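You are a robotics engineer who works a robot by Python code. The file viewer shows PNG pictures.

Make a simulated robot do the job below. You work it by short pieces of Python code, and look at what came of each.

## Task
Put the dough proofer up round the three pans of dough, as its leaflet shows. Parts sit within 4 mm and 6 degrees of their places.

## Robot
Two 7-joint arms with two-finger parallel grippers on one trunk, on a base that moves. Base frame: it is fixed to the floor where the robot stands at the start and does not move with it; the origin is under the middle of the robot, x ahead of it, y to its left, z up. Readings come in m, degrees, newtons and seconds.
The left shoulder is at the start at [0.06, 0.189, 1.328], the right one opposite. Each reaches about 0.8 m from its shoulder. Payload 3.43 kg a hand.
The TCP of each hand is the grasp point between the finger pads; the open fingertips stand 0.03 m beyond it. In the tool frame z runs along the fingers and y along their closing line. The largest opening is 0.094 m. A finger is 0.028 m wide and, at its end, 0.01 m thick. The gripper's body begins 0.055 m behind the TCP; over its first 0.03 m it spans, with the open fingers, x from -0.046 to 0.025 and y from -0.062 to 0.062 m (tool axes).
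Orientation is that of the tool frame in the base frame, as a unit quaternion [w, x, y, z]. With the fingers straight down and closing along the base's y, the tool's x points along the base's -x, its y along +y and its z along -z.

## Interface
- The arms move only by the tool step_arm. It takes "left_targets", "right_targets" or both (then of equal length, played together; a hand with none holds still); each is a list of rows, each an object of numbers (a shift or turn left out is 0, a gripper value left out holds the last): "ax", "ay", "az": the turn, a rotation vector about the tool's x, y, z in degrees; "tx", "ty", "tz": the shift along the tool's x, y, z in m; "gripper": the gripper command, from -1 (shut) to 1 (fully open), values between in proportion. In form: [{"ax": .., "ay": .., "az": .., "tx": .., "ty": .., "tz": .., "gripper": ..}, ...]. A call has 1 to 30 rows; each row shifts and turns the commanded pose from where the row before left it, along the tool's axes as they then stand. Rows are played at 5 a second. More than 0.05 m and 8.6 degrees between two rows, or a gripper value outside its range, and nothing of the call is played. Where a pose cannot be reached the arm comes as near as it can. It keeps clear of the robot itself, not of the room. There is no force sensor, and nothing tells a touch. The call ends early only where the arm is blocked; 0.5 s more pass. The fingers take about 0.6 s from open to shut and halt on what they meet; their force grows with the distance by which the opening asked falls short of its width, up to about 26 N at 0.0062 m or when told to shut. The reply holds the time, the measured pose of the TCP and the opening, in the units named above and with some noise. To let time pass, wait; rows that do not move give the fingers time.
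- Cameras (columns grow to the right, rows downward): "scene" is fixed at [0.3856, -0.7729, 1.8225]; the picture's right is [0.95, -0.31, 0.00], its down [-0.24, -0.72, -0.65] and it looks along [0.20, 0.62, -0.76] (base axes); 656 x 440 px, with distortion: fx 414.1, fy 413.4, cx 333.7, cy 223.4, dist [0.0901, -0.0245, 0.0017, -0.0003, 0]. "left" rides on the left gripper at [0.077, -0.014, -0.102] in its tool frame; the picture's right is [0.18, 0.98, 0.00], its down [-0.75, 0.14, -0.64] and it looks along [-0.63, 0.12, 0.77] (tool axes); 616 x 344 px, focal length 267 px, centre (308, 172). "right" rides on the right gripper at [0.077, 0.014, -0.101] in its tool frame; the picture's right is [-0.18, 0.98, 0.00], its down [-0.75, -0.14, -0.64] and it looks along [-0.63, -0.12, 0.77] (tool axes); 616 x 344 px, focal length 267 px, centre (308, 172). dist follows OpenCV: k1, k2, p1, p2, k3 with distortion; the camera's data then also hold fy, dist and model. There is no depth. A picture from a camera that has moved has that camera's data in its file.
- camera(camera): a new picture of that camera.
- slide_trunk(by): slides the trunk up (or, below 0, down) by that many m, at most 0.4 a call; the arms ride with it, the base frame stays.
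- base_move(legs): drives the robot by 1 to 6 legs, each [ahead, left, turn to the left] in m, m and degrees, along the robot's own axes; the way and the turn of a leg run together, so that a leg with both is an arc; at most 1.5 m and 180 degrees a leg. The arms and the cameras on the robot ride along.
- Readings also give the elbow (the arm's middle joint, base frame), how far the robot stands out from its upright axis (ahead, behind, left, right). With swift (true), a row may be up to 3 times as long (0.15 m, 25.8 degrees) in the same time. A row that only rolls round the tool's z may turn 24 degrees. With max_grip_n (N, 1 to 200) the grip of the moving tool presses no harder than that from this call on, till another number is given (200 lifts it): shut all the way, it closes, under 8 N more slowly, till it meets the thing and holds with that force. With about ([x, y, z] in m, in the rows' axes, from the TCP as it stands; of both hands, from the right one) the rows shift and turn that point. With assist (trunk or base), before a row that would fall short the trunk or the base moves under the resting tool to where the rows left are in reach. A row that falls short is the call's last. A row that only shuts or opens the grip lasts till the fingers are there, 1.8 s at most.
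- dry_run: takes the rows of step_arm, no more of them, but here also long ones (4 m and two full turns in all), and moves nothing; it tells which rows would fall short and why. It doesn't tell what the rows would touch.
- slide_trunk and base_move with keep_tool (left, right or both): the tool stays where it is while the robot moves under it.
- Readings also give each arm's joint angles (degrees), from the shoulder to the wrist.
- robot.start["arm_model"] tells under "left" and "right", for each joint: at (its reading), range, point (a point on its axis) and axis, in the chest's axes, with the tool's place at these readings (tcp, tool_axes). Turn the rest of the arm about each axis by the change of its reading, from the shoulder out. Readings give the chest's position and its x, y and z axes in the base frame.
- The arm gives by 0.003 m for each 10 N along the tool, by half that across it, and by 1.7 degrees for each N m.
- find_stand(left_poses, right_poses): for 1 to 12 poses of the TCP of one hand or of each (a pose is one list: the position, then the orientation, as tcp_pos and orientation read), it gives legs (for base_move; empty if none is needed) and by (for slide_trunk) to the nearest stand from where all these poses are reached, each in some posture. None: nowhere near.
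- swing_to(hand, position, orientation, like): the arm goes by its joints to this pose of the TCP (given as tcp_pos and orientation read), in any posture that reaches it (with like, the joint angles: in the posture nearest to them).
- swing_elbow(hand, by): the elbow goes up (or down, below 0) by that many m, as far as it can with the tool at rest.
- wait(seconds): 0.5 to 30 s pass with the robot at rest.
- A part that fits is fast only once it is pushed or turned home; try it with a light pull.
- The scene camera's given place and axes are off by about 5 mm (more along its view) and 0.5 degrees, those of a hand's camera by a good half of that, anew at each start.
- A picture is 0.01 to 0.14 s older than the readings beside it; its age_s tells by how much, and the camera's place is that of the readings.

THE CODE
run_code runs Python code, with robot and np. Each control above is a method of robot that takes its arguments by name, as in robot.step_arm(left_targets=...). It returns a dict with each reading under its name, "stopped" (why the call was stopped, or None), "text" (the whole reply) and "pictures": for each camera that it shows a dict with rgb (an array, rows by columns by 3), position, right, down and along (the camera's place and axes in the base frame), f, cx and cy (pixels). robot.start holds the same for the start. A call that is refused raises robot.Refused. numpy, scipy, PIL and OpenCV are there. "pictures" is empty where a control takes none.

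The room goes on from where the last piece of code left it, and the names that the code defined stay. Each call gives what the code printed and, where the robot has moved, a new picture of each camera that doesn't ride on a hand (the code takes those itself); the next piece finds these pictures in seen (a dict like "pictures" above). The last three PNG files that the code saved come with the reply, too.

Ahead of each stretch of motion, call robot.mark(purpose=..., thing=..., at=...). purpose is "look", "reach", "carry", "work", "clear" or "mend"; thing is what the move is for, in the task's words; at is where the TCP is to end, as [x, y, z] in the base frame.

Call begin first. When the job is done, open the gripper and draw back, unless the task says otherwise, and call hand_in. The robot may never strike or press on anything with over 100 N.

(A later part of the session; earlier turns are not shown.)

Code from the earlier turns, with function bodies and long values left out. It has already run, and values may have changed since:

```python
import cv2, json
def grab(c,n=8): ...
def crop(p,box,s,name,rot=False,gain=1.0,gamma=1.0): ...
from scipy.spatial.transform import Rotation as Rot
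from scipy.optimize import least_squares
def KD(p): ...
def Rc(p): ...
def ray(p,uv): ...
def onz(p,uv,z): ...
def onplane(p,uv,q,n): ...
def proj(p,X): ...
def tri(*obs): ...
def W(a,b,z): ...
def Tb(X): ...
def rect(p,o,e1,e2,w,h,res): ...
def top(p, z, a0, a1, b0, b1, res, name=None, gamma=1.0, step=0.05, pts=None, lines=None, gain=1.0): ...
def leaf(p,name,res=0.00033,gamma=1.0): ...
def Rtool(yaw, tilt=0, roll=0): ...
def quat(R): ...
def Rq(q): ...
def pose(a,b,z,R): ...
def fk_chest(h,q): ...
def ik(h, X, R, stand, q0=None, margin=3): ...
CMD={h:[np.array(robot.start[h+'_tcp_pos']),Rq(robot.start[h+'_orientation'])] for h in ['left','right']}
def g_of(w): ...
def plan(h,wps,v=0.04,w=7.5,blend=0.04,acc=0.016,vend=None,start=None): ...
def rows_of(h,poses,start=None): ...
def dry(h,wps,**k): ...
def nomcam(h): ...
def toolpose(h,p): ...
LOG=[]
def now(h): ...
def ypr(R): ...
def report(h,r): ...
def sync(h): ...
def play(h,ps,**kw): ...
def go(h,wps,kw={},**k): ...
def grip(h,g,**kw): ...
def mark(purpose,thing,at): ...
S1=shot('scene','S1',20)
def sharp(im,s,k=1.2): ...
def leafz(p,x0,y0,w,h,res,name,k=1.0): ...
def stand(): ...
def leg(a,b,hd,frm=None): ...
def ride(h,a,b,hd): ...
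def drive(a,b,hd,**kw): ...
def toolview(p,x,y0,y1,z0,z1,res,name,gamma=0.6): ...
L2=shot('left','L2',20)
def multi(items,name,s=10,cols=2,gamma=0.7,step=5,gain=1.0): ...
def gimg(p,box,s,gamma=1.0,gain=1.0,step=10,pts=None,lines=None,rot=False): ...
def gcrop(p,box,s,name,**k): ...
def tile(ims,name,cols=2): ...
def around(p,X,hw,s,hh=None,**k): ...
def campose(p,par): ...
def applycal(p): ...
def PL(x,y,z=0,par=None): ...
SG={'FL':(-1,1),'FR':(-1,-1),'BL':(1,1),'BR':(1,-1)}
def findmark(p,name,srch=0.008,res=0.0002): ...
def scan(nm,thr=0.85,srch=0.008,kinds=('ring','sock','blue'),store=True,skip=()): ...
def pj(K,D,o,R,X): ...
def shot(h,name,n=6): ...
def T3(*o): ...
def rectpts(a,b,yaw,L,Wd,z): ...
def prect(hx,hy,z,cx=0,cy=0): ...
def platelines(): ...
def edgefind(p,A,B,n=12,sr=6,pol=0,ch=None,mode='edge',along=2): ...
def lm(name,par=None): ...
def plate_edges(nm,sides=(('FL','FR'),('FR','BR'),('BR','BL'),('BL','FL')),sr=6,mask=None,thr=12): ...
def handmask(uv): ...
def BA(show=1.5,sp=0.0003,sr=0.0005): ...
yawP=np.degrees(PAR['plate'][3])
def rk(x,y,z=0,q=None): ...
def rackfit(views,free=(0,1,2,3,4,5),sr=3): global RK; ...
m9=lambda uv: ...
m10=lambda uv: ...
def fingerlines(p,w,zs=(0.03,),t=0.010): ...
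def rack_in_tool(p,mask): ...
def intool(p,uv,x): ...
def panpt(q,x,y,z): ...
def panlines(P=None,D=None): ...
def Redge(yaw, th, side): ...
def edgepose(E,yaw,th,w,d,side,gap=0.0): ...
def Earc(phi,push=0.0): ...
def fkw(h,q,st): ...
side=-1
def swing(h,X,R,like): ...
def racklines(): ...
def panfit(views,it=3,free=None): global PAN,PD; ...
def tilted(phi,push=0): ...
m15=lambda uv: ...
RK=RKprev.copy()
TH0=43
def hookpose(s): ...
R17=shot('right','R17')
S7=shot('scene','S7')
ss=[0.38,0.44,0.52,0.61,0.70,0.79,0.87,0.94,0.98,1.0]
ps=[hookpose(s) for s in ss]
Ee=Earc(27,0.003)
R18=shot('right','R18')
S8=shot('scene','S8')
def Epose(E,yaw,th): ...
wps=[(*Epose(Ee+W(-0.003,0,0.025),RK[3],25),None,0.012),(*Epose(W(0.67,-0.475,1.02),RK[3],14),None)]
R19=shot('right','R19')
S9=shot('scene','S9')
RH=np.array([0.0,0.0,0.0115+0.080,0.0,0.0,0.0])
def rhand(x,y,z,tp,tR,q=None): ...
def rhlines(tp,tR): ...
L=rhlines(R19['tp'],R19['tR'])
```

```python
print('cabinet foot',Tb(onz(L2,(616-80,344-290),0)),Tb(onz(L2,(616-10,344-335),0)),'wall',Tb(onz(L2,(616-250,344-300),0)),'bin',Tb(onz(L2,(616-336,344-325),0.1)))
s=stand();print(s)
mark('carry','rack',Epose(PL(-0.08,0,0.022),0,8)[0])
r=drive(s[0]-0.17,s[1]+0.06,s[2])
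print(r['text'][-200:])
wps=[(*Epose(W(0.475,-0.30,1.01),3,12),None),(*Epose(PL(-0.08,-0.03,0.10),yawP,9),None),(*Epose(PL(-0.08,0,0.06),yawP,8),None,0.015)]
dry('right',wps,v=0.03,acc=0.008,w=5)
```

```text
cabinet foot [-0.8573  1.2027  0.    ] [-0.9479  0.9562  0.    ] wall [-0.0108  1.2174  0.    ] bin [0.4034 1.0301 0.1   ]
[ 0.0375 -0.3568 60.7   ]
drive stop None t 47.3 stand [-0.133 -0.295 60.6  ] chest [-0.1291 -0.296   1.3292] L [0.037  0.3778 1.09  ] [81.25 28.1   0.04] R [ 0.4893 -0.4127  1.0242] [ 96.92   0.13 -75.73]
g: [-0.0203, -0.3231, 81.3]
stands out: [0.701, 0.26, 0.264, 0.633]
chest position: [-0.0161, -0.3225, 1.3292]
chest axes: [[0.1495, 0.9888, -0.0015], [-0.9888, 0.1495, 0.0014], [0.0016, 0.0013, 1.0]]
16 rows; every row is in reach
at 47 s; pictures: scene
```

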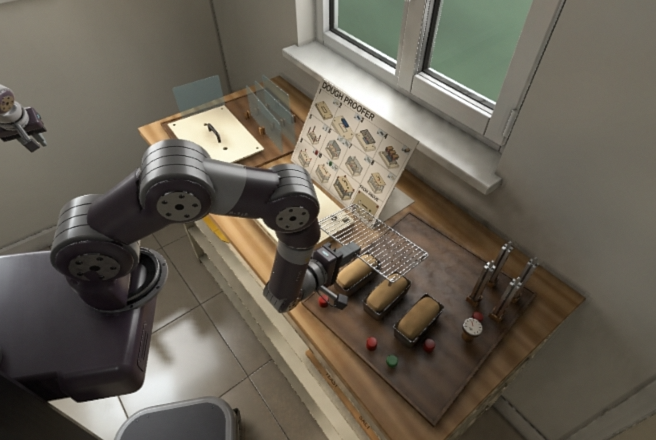

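```python
S10=shot('scene','S10',10);R20=shot('right','R20')
go('right',wps,v=0.03,acc=0.008,w=5,blend=0.05)
R21=shot('right','R21',10);S11=shot('scene','S11',12)
L=rhlines(R21['tp'],R21['tR']);rings=[lm('ring_'+c) for c in SG]
gcrop(R21,(200,0,480,230),5,'a.png',gamma=0.8,step=20,lines=L,pts=rings)
gcrop(S11,(230,150,370,270),9,'b.png',gamma=0.9,lines=L,pts=rings)
gcrop(S10,(300,185,440,300),9,'c.png',gamma=0.9,lines=rhlines(R20['tp'],R20['tR']))
```

```text
right t 50.9 stop None tcp [ 0.45   -0.0933  0.9472] [ 90.44   0.24 -82.14] err mm [ 0.5 -2.8  1.1] deg [ 0.27 -0.05  0.27] w 0.0037 q [7.7, 81.1, 37.0, 65.0, 52.2, -84.1, -87.2] chest z 1.3292
at 51 s; pictures: scene, a.png, b.png, c.png
```

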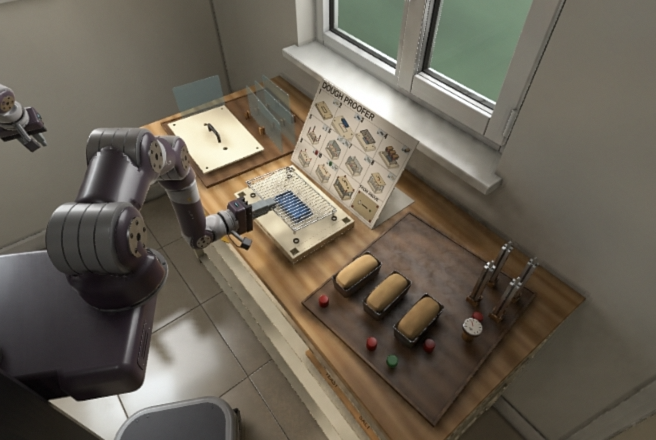

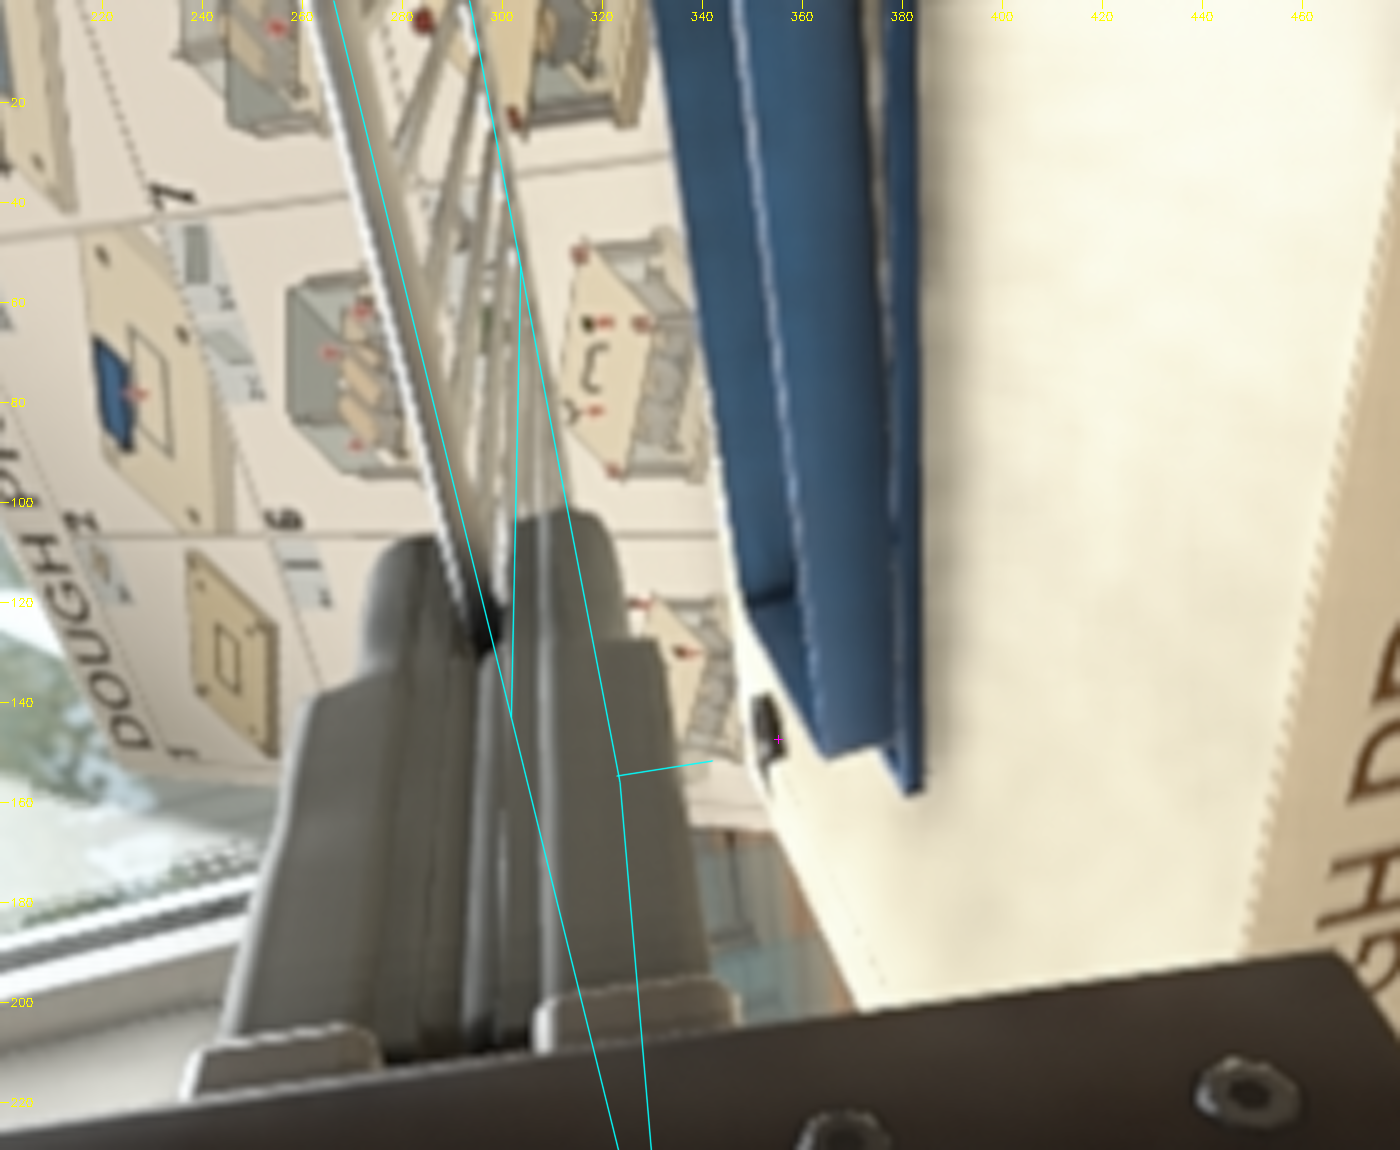

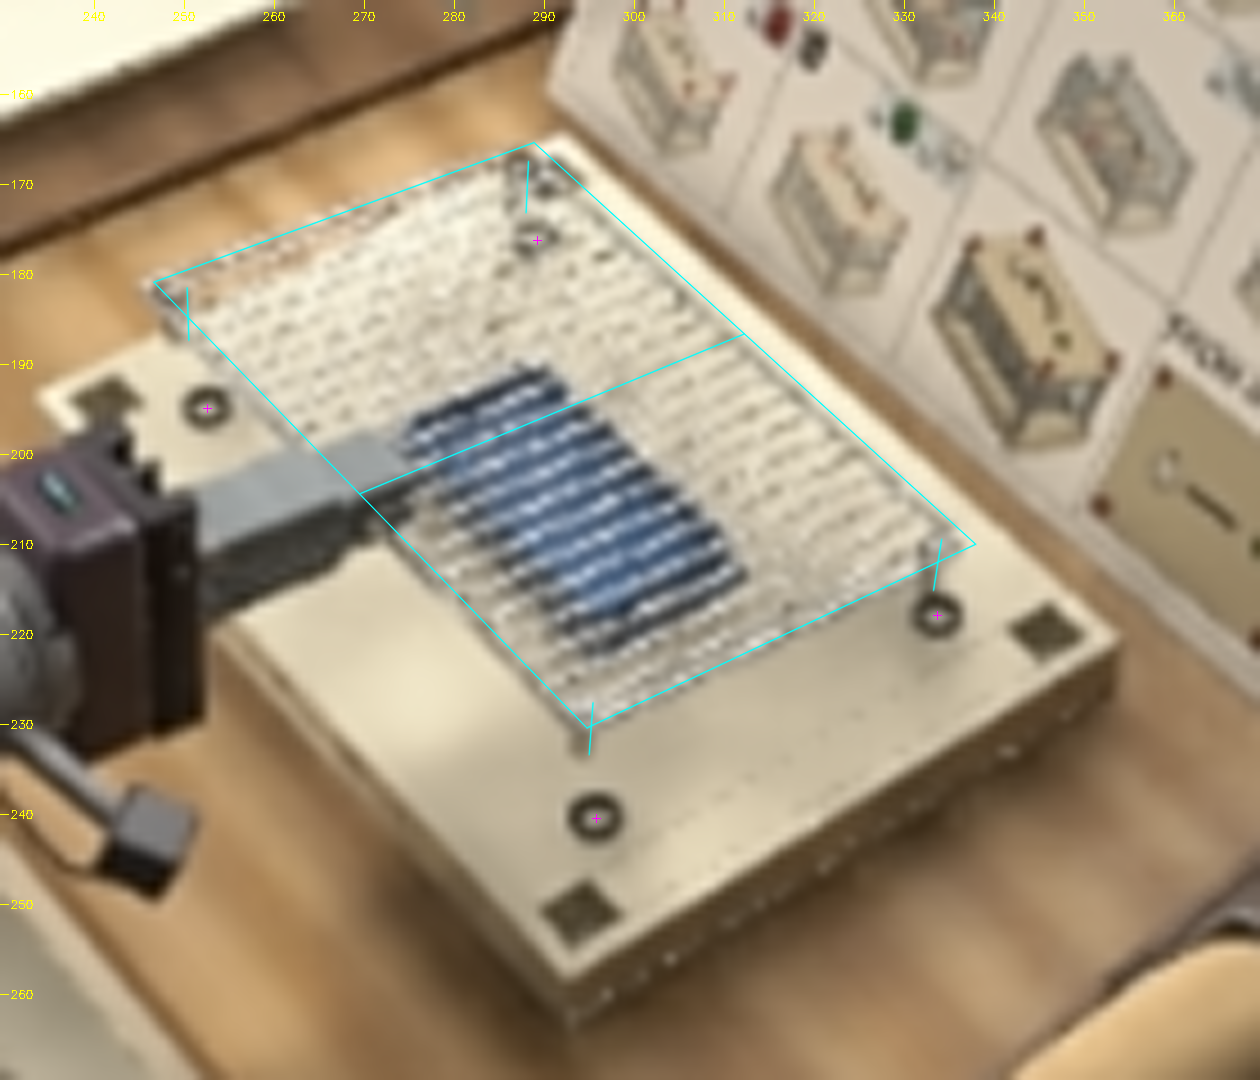

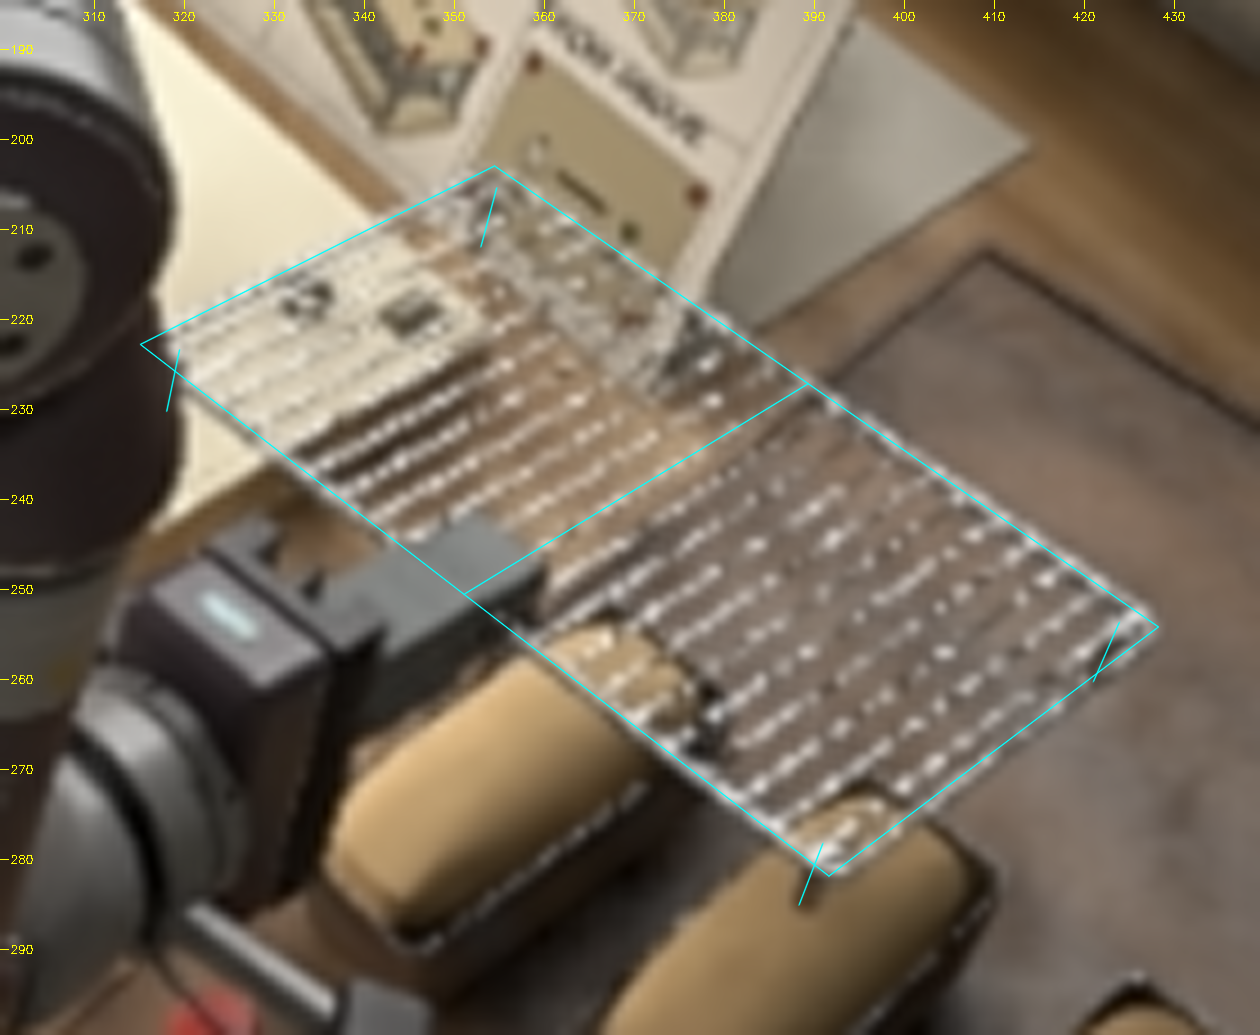

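```python
for h,p,R,p2,R2_ in LOG[-10:]: print(h,Tb(p),Tb(p2),(Tb(p2-p)*1000).round(1))
print('CMD',Tb(CMD['right'][0]))
def diffpic(A,B):
    p=dict(A);a=A['rgb'].astype(np.float32);b=B['rgb'].astype(np.float32)
    k=np.median(a[60:140,420:640].reshape(-1,3)/b[60:140,420:640].reshape(-1,3),axis=0)
    p['rgb']=np.clip(128+(a/(b*k+1)-1)*260,0,255);return p
D=diffpic(S11,S1)
feet=[rhand(sx*0.07,sy*0.118,-0.0235,R21['tp'],R21['tR']) for sx,sy in SG.values()]
tile([around(S11,f,12,20,step=5,pts=[f,lm('ring_'+c)]) for f,c in zip(feet,SG)]+[around(D,f,12,20,step=5,pts=[f]) for f in feet],'a.png',cols=4)
tile([gimg(R21,(325,125,375,175),14,step=5,pts=[feet[2],lm('ring_BL')]),gimg(R20,(325,125,375,175),14,step=5),gimg(R19,(325,125,375,175),14,step=5,gamma=0.8),gimg(R18,(325,125,375,175),14,step=5,gamma=0.7)],'b.png')
```

```text
right [ 0.7452 -0.469   0.9117] [ 0.7451 -0.4698  0.9125] [-0.1 -0.8  0.8]
right [ 0.7225 -0.4708  1.0009] [ 0.7241 -0.4706  1.0001] [ 1.6  0.2 -0.8]
right [ 0.6363 -0.4811  0.9729] [ 0.6374 -0.4813  0.9736] [ 1.2 -0.2  0.7]
right [ 0.6805 -0.477   0.9041] [ 0.6824 -0.4771  0.9041] [ 1.9 -0.2 -0. ]
right [ 0.681  -0.4758  0.9324] [ 0.6817 -0.4771  0.9335] [ 0.6 -1.2  1.1]
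right [ 0.6989 -0.4719  0.9113] [ 0.699  -0.4719  0.9104] [ 0.1 -0.  -0.9]
right [ 0.6999 -0.4727  0.9307] [ 0.6994 -0.4728  0.9315] [-0.5 -0.1  0.8]
right [ 0.7043 -0.4718  0.9511] [ 0.7054 -0.4721  0.951 ] [ 1.  -0.3 -0.1]
right [ 0.6583 -0.4751  1.0237] [ 0.6595 -0.4752  1.0264] [ 1.2 -0.1  2.7]
right [ 0.45   -0.0933  0.9472] [ 0.449  -0.0914  0.9484] [-1.   1.9  1.2]
CMD [ 0.4495 -0.0905  0.9461]
at 51 s; pictures: a.png, b.png
```

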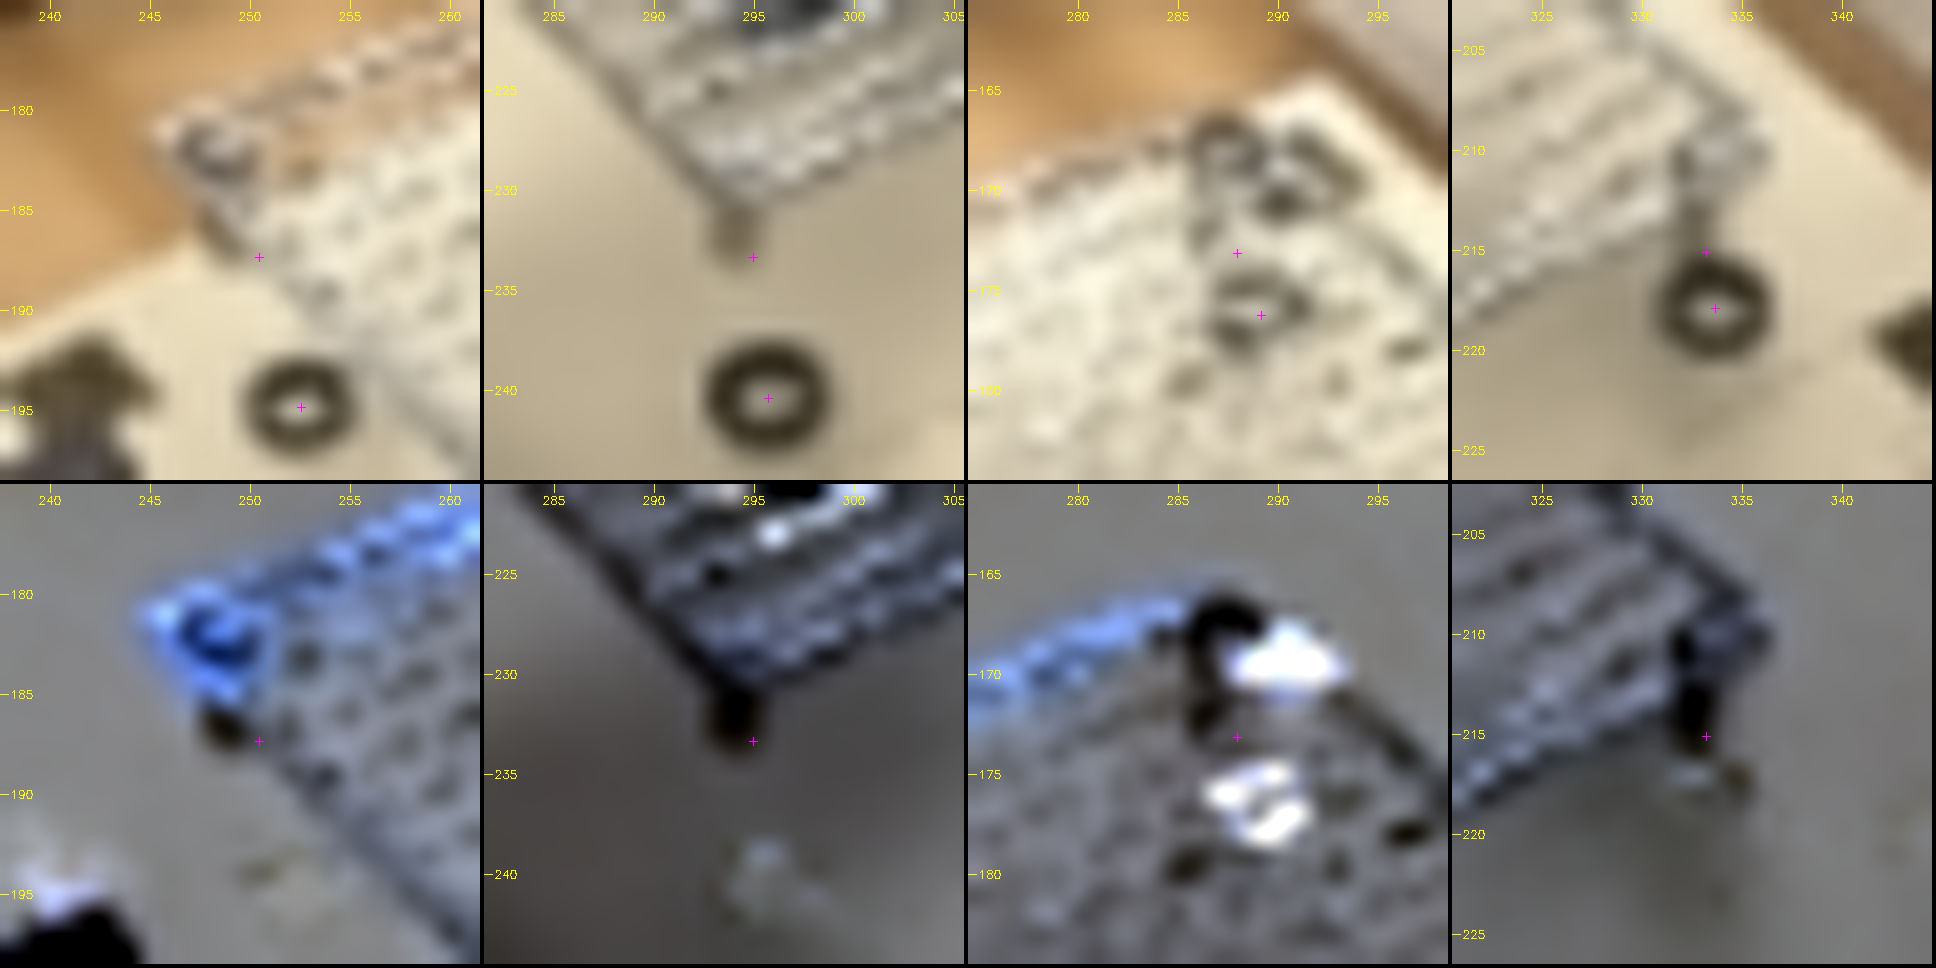

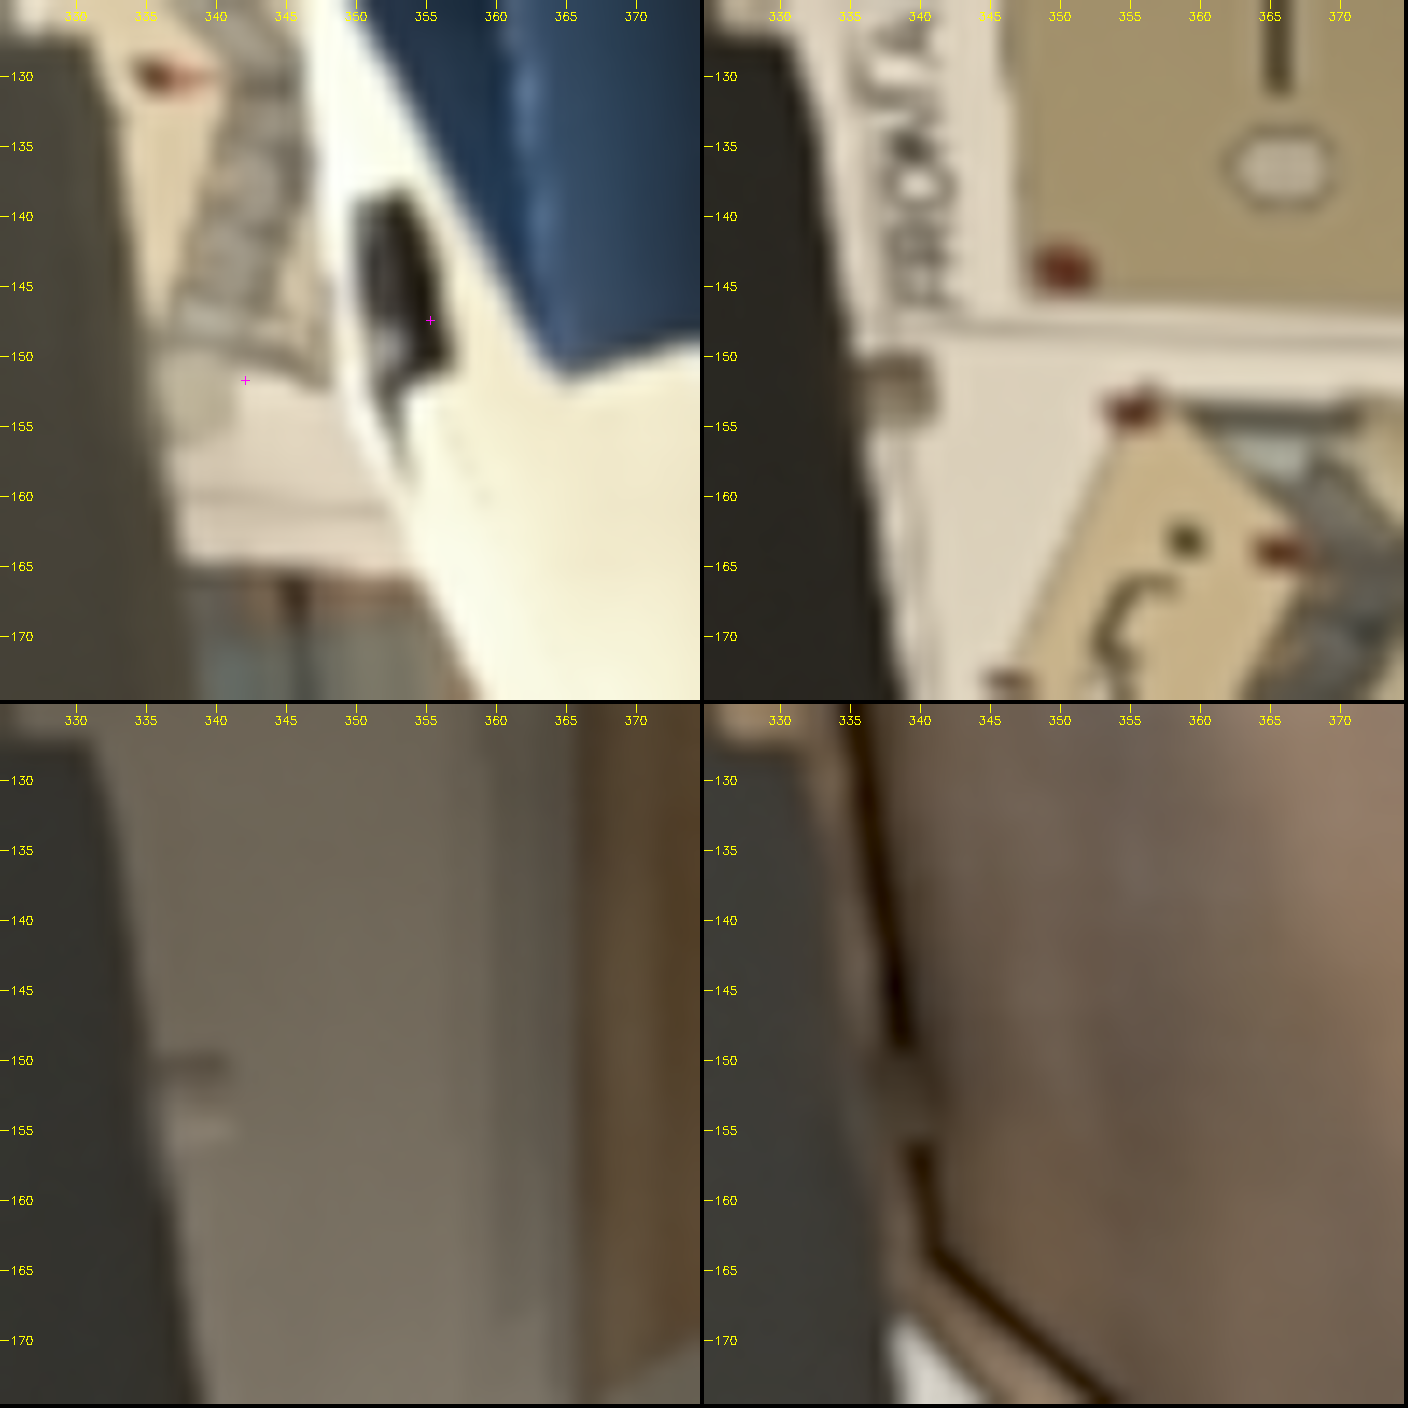

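```python
def fusedpose(h):
    _,p,R,p2,R2_=[l for l in LOG if l[0]==h][-1]
    return (p+p2)/2,R@Rot.from_rotvec(0.5*Rot.from_matrix(R.T@R2_).as_rotvec()).as_matrix()
def withpose(p,tp,tR):
    q=dict(p);q['tp']=tp;q['tR']=tR;applycal(q);return q
def lineres(p,uvs,A,B):
    K,D=KD(p);v=np.c_[cv2.undistortPoints(np.array(uvs,float)[:,None,:],K,D)[:,0],np.ones(len(uvs))];R=Rc(p);o=p['position']
    l=np.cross(R@(A-o),R@(B-o));return v@l/np.hypot(*l[:2])*K[0,0]
def rackpose(Rp,Sp,sfeet,hfoot,hring,edges,RH0,sRH):
    tp0,tR0=fusedpose('right')
    def un(x): return tp0+x[:3],Rot.from_rotvec(x[3:6]).as_matrix()@tR0,x[6:12]
    def f(x):
        tp,tR,q=un(x);p=withpose(Rp,tp,tR);r=[x[:3]/0.001,x[3:6]/0.002,(q-RH0)/sRH]
        for c,uv in sfeet.items():
            sx,sy=SG[c];r.append((proj(Sp,rhand(sx*0.07,sy*0.118,-0.0228,tp,tR,q))[0]-uv)/np.array([0.25,0.45]))
        r.append((proj(p,rhand(0.07,0.118,-0.0228,tp,tR,q))[0]-hfoot)/0.4)
        if hring is not None: r.append((proj(p,lm('ring_BL'))[0]-hring)/np.array([0.6,0.4]))
        for (c1,c2),uvs in edges.items(): r.append(lineres(p,uvs,lm('cor_'+c1),lm('cor_'+c2))/(0.4*np.sqrt(len(uvs)/2)))
        return np.concatenate(r)
    s=least_squares(f,np.r_[np.zeros(6),RH0],x_scale=0.001);tp,tR,q=un(s.x)
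    print('dev',(Tb(s.x[:3])*1000).round(1),np.degrees(s.x[3:6]).round(2),'RH',(q[:3]*1000).round(1),np.degrees(q[3:]).round(2),'res',s.fun[12:24].round(1),'cost',s.cost.round(1))
    print({c:(Tb(rhand(sx*0.07,sy*0.118,-0.0228,tp,tR,q)-PL(sx*0.07,sy*0.118,0))*1000).round(1).tolist() for c,(sx,sy) in SG.items()})
    return tp,tR,q
p21=withpose(R21,*fusedpose('right'))
E21={}
o=edgefind(p21,PL(-0.1134,-0.06,0),PL(-0.1134,0.02,0),n=15,sr=8);E21[('FL','FR')]=[x[0] for x in o if x[0][1]<180];print([round(x[2],1) for x in o])
o=edgefind(p21,PL(-0.05,0.1632,0),PL(0.06,0.1632,0),n=15,sr=6);o=[x for x in o if 168<x[0][1]<197];E21[('BL','FL')]=[x[0] for x in o];print([round(x[2],1) for x in o])
sRH=np.r_[0.0015,0.0004,0.0015,0.005,0.008,0.005]
tp,tR,RH1=rackpose(R21,S11,dict(FL=(248.8,186.8),FR=(293.95,233.2),BL=(286.3,172.8),BR=(332.5,215.2)),(341.1,152.6),(353.2,145.0),E21,RH,sRH)
print('true-CMD',(Tb(tp-CMD['right'][0])*1000).round(1))
```

```text
[-7.4, -7.3, -6.8, -6.5, -6.5, -6.5, -6.2, -5.8, -7.0, 7.6, -6.9, 7.5, 7.3, -5.3]
[1.4, 1.4, 1.4, 1.4, 1.5]
dev [-0.4  1.8 -1.4] [ 0.04  0.23 -0.06] RH [ 0.3 -0.2 90. ] [-0.02 -0.33  0.15] res [ 1.8  0.9  0.3  0.3  1.5  0.5 -1.5 -0.3  0.4  1.1  1.1  0.8] cost 166.8
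{'FL': [-6.0, -0.5, 39.8], 'FR': [-3.7, -0.4, 37.6], 'BL': [-7.4, 1.0, 20.1], 'BR': [-5.1, 1.1, 17.9]}
true-CMD [-0.4 -0.1  0.3]
at 51 s; pictures: none, as the robot has not moved
```

```python
o=edgefind(p21,PL(-0.1134,-0.06,0),PL(-0.1134,0.02,0),n=15,sr=11);print([(x[0].round(0).tolist(),round(x[2],1)) for x in o])
E21[('FL','FR')]=[x[0] for x in o if x[0][1]<180 and x[2]<0]
tp,tR,RH1=rackpose(R21,S11,dict(FL=(248.8,186.8),FR=(293.95,233.2),BL=(286.3,172.8),BR=(332.5,215.2)),(341.1,152.6),(353.2,145.0),E21,RH,sRH)
print('true-CMD',(Tb(tp-CMD['right'][0])*1000).round(1))
p=withpose(R21,tp,tR)
ln=[[PL(s*0.1134,y,0) for y in np.linspace(-0.08,0.1632,5)] for s in(1,-1)]+[[PL(0.1134,0.1632),PL(-0.1134,0.1632)]]+[[PL(-0.032,-0.06,z),PL(-0.032,0.064,z),PL(0.03,0.064,z)] for z in(0,0.003)]
gcrop(p,(300,0,616,230),4.5,'a.png',step=20,lines=ln,pts=[lm('ring_BL')])
```

```text
[([484.0, 5.0], -10.2), ([479.0, 27.0], -9.8), ([475.0, 47.0], -9.8), ([491.0, 69.0], 10.4), ([468.0, 82.0], -9.0), ([483.0, 101.0], 10.0), ([465.0, 112.0], -6.2), ([477.0, 128.0], 9.4), ([473.0, 141.0], 8.5), ([471.0, 152.0], 8.6), ([453.0, 160.0], -7.1), ([466.0, 173.0], 7.9), ([463.0, 182.0], 7.7), ([449.0, 189.0], -5.3)]
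dev [-1.9  1.  -1.8] [-0.01  0.06  0.05] RH [-0.5 -0.2 91.3] [-0.05 -0.3   0.18] res [ 1.5  1.3  0.3  0.4  1.1  0.7 -1.7 -0.4  0.2  0.7  0.3  0. ] cost 13.3
{'FL': [-6.3, -0.5, 39.2], 'FR': [-3.7, -0.4, 37.3], 'BL': [-7.7, 1.2, 19.7], 'BR': [-5.1, 1.3, 17.9]}
true-CMD [-1.9 -0.8 -0.1]
at 51 s; pictures: a.png
```

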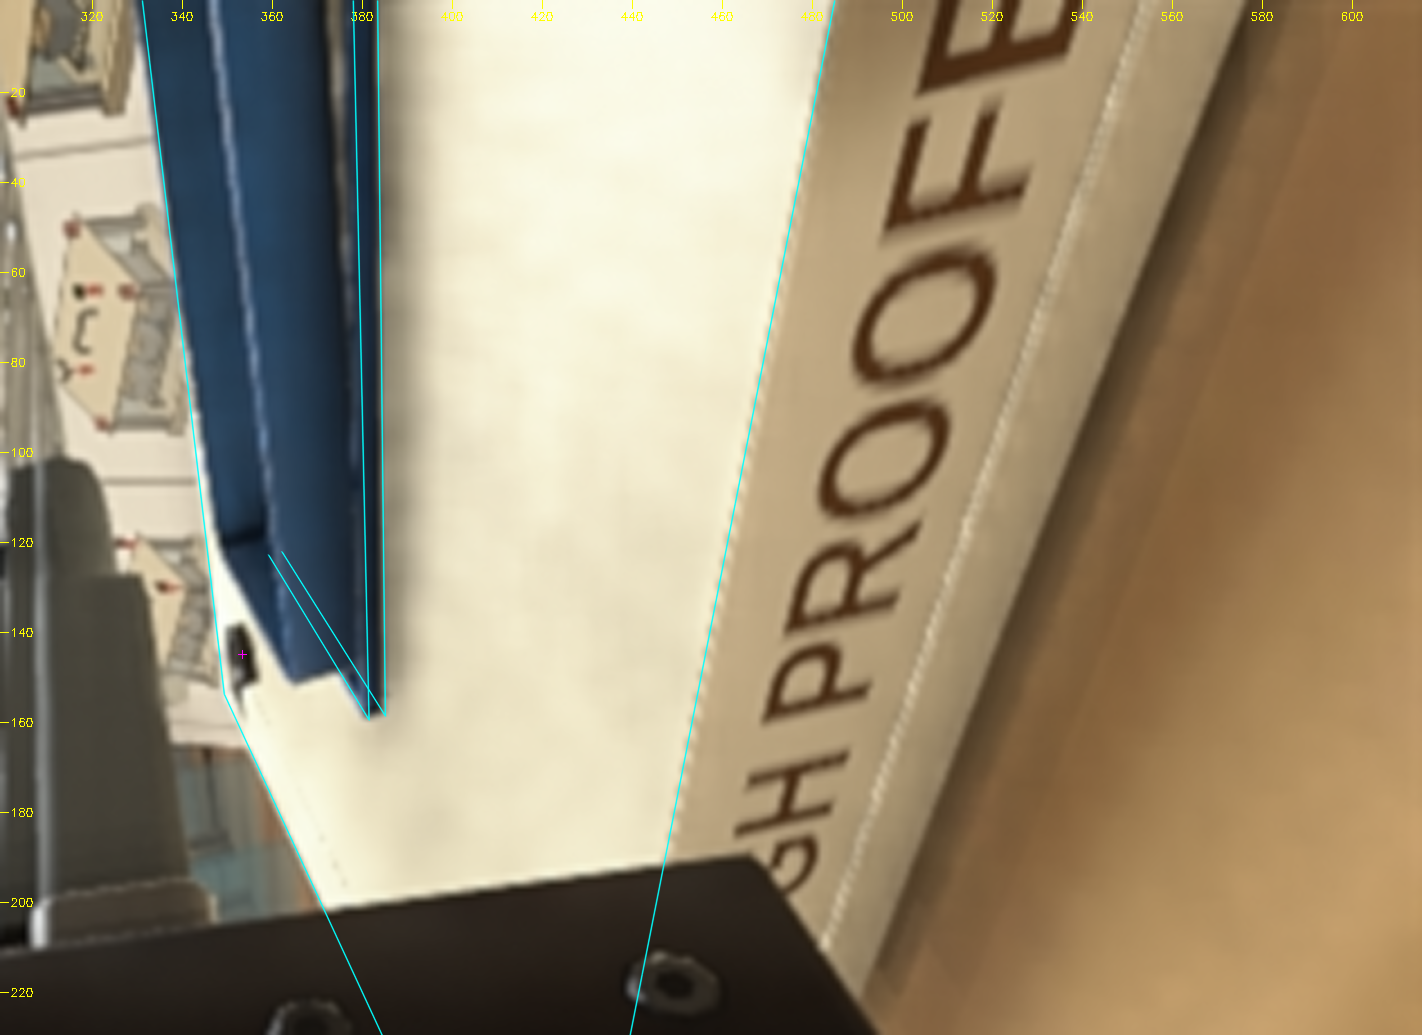

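```python
RH=RH1.copy()
def rack_target(h_far,th,q):
    # tool pose that puts the middle of the back feet h_far over the plate, rack tilted th
    Rr=Redge(yawP,th,side);tR=Rr@Rot.from_rotvec(q[3:]).as_matrix().T
    off=rhand(0.07,0,-0.0228,np.zeros(3),tR,q);return PL(0.07,0,h_far)-off,tR
CMD['right']=[tp,tR]
X,R=rack_target(0.006,3,RH);print(Tb(X),ypr(R))
go('right',[(X,R)],v=0.008,acc=0.004,w=1.5)
R22=shot('right','R22',10);S12=shot('scene','S12',12)
tp_,tR_=CMD['right'];p=withpose(R22,tp_,tR_)
feet=[rhand(sx*0.07,sy*0.118,-0.0228,tp_,tR_) for sx,sy in SG.values()]
D=diffpic(S12,S1)
tile([around(S12,f,12,20,step=5,pts=[f,lm('ring_'+c)]) for f,c in zip(feet,SG)]+[around(D,f,12,20,step=5,pts=[f]) for f in feet],'a.png',cols=4)
tile([gimg(p,(325,125,375,175),14,step=5,pts=[feet[2],lm('ring_BL')]),gimg(p,(300,0,616,230),3,step=20,lines=ln)],'b.png')
```

```text
[ 0.4507 -0.0905  0.9194] [ 89.88  -0.19 -87.05]
right t 52.2 stop None tcp [ 0.4527 -0.0913  0.9203] [ 89.62  -0.42 -86.88] err mm [ 2.  -0.8  0.9] deg [-0.27  0.07 -0.27] w 0.0037 q [7.5, 92.6, 32.3, 54.6, 53.6, -86.8, -90.6] chest z 1.3292
at 52 s; pictures: scene, a.png, b.png
```

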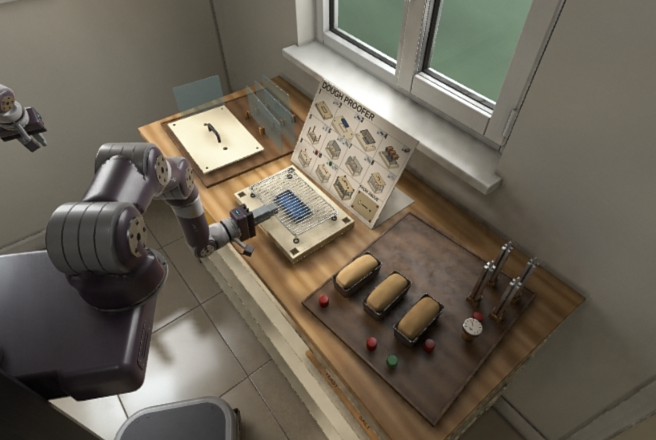

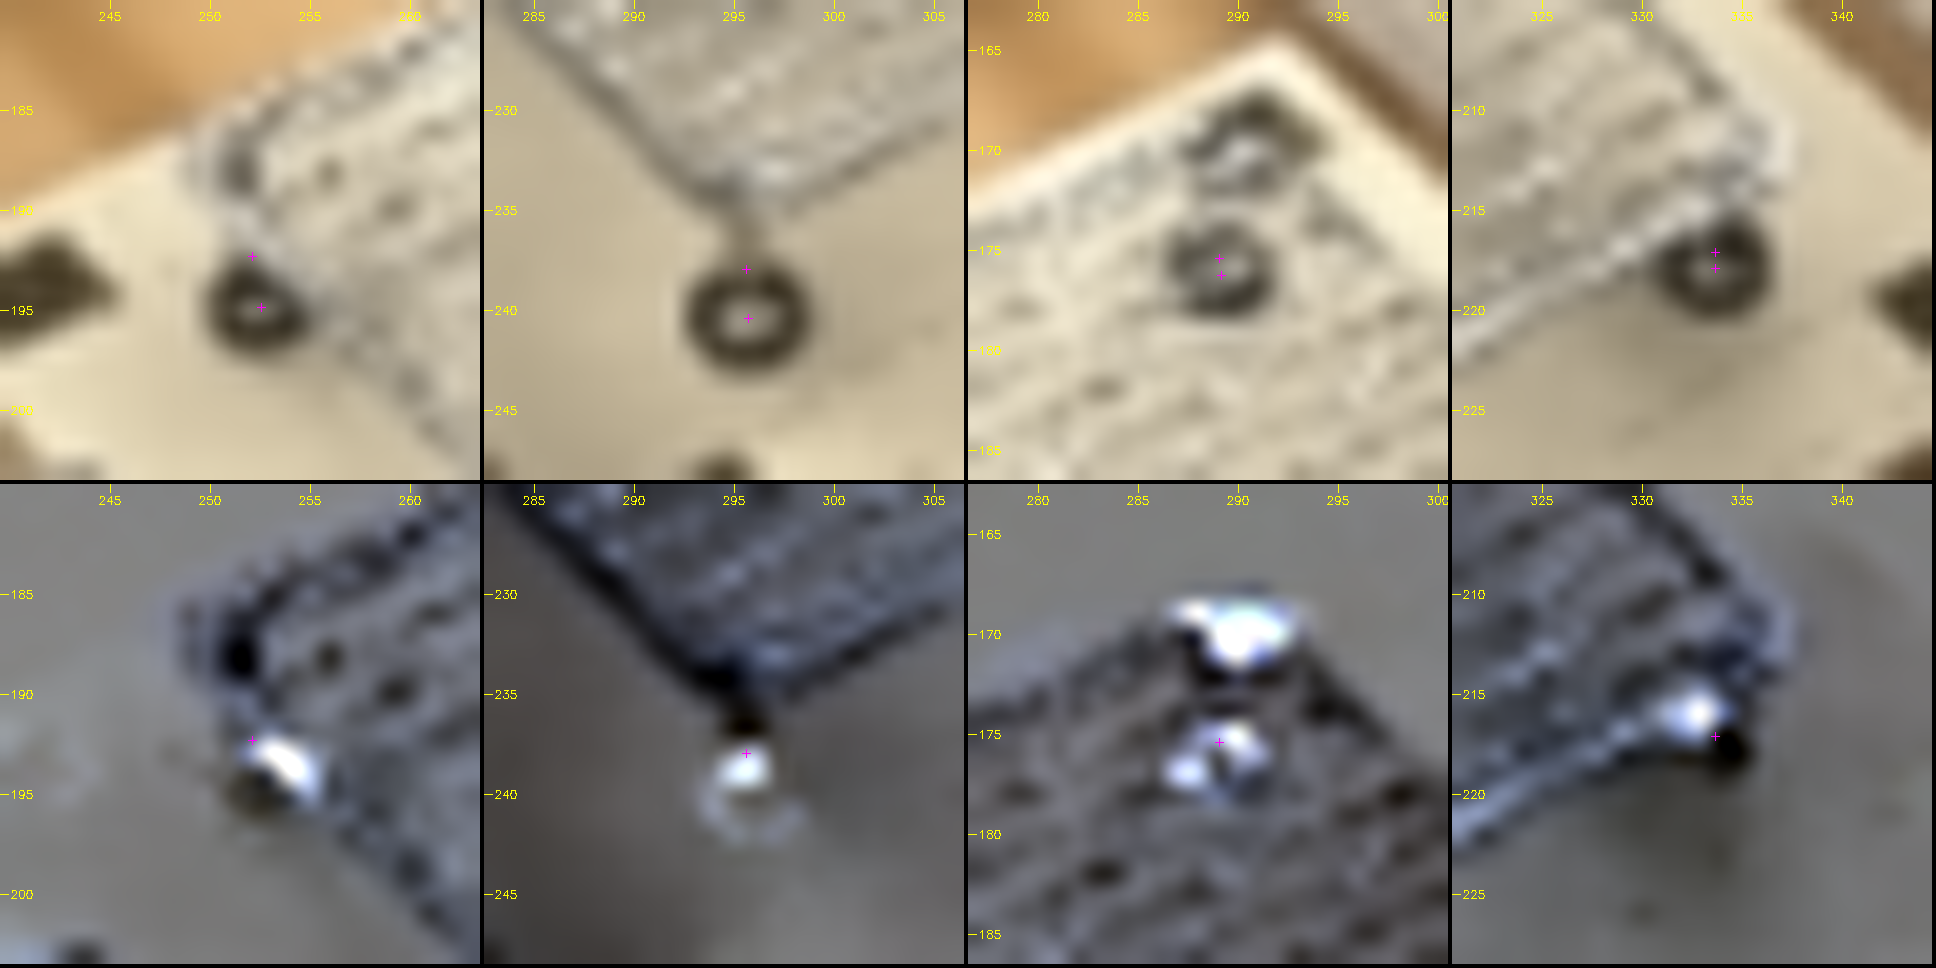

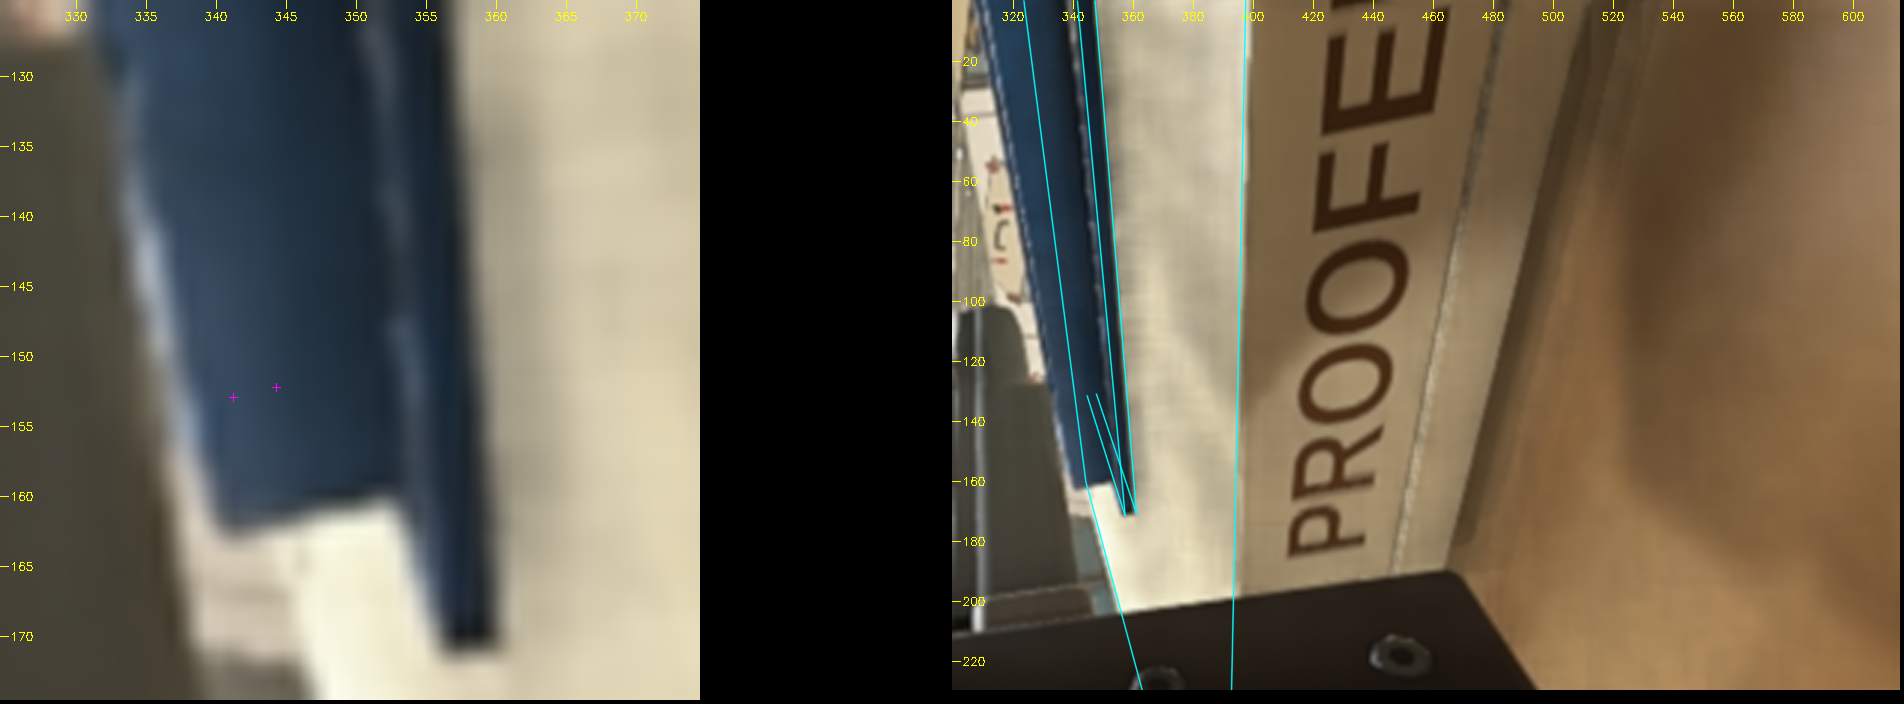

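```python
X,R=rack_target(-0.0003,3,RH);X=X+W(0,0.0007,0)
go('right',[(X,R)],v=0.003,acc=0.002)
S13=shot('scene','S13',8)
mark('clear','rack',X+W(-0.06,0,0.02))
play('right',[(X,R,g_of(w)) for w in (0.0045,0.008,0.012,0.016,0.02,0.023,0.023)])
R23=shot('right','R23',8);S14=shot('scene','S14',12)
def rk0(x,y,z): return PL(x,y,z+0.0228)
fin=[[rk0(sx*0.078,sy*0.126,0) for sx,sy in[(1,1),(1,-1),(-1,-1),(-1,1),(1,1)]]]
D=diffpic(S14,S1)
tile([around(S,lm('ring_'+c),12,20,step=5,pts=[lm('ring_'+c),rk0(SG[c][0]*.07,SG[c][1]*.118,0)]) for S in (S14,D) for c in SG],'a.png',cols=4)
p=withpose(R23,*CMD['right'])
gcrop(p,(230,0,480,230),5,'b.png',step=20,lines=[[rk0(-0.078,y,0) for y in(-0.06,0.1)],[rk0(0.078,y,0) for y in(-0.06,0.1)]])
```

```text
right t 53.3 stop None tcp [ 0.4531 -0.0893  0.9144] [ 89.58  -0.22 -87.19] err mm [2.4 0.5 1.3] deg [ 0.02 -0.14 -0.3 ] w 0.0037 q [7.5, 94.6, 31.3, 52.9, 53.7, -86.5, -91.1] chest z 1.3292
right t 55.0 stop None tcp [ 0.4534 -0.0888  0.9135] [ 89.58  -0.47 -87.13] err mm [2.7 1.  0.4] deg [-0.23 -0.17 -0.3 ] w 0.0227 q [7.5, 94.9, 31.1, 52.7, 53.7, -86.4, -91.4] chest z 1.3292
at 55 s; pictures: scene, a.png, b.png
```

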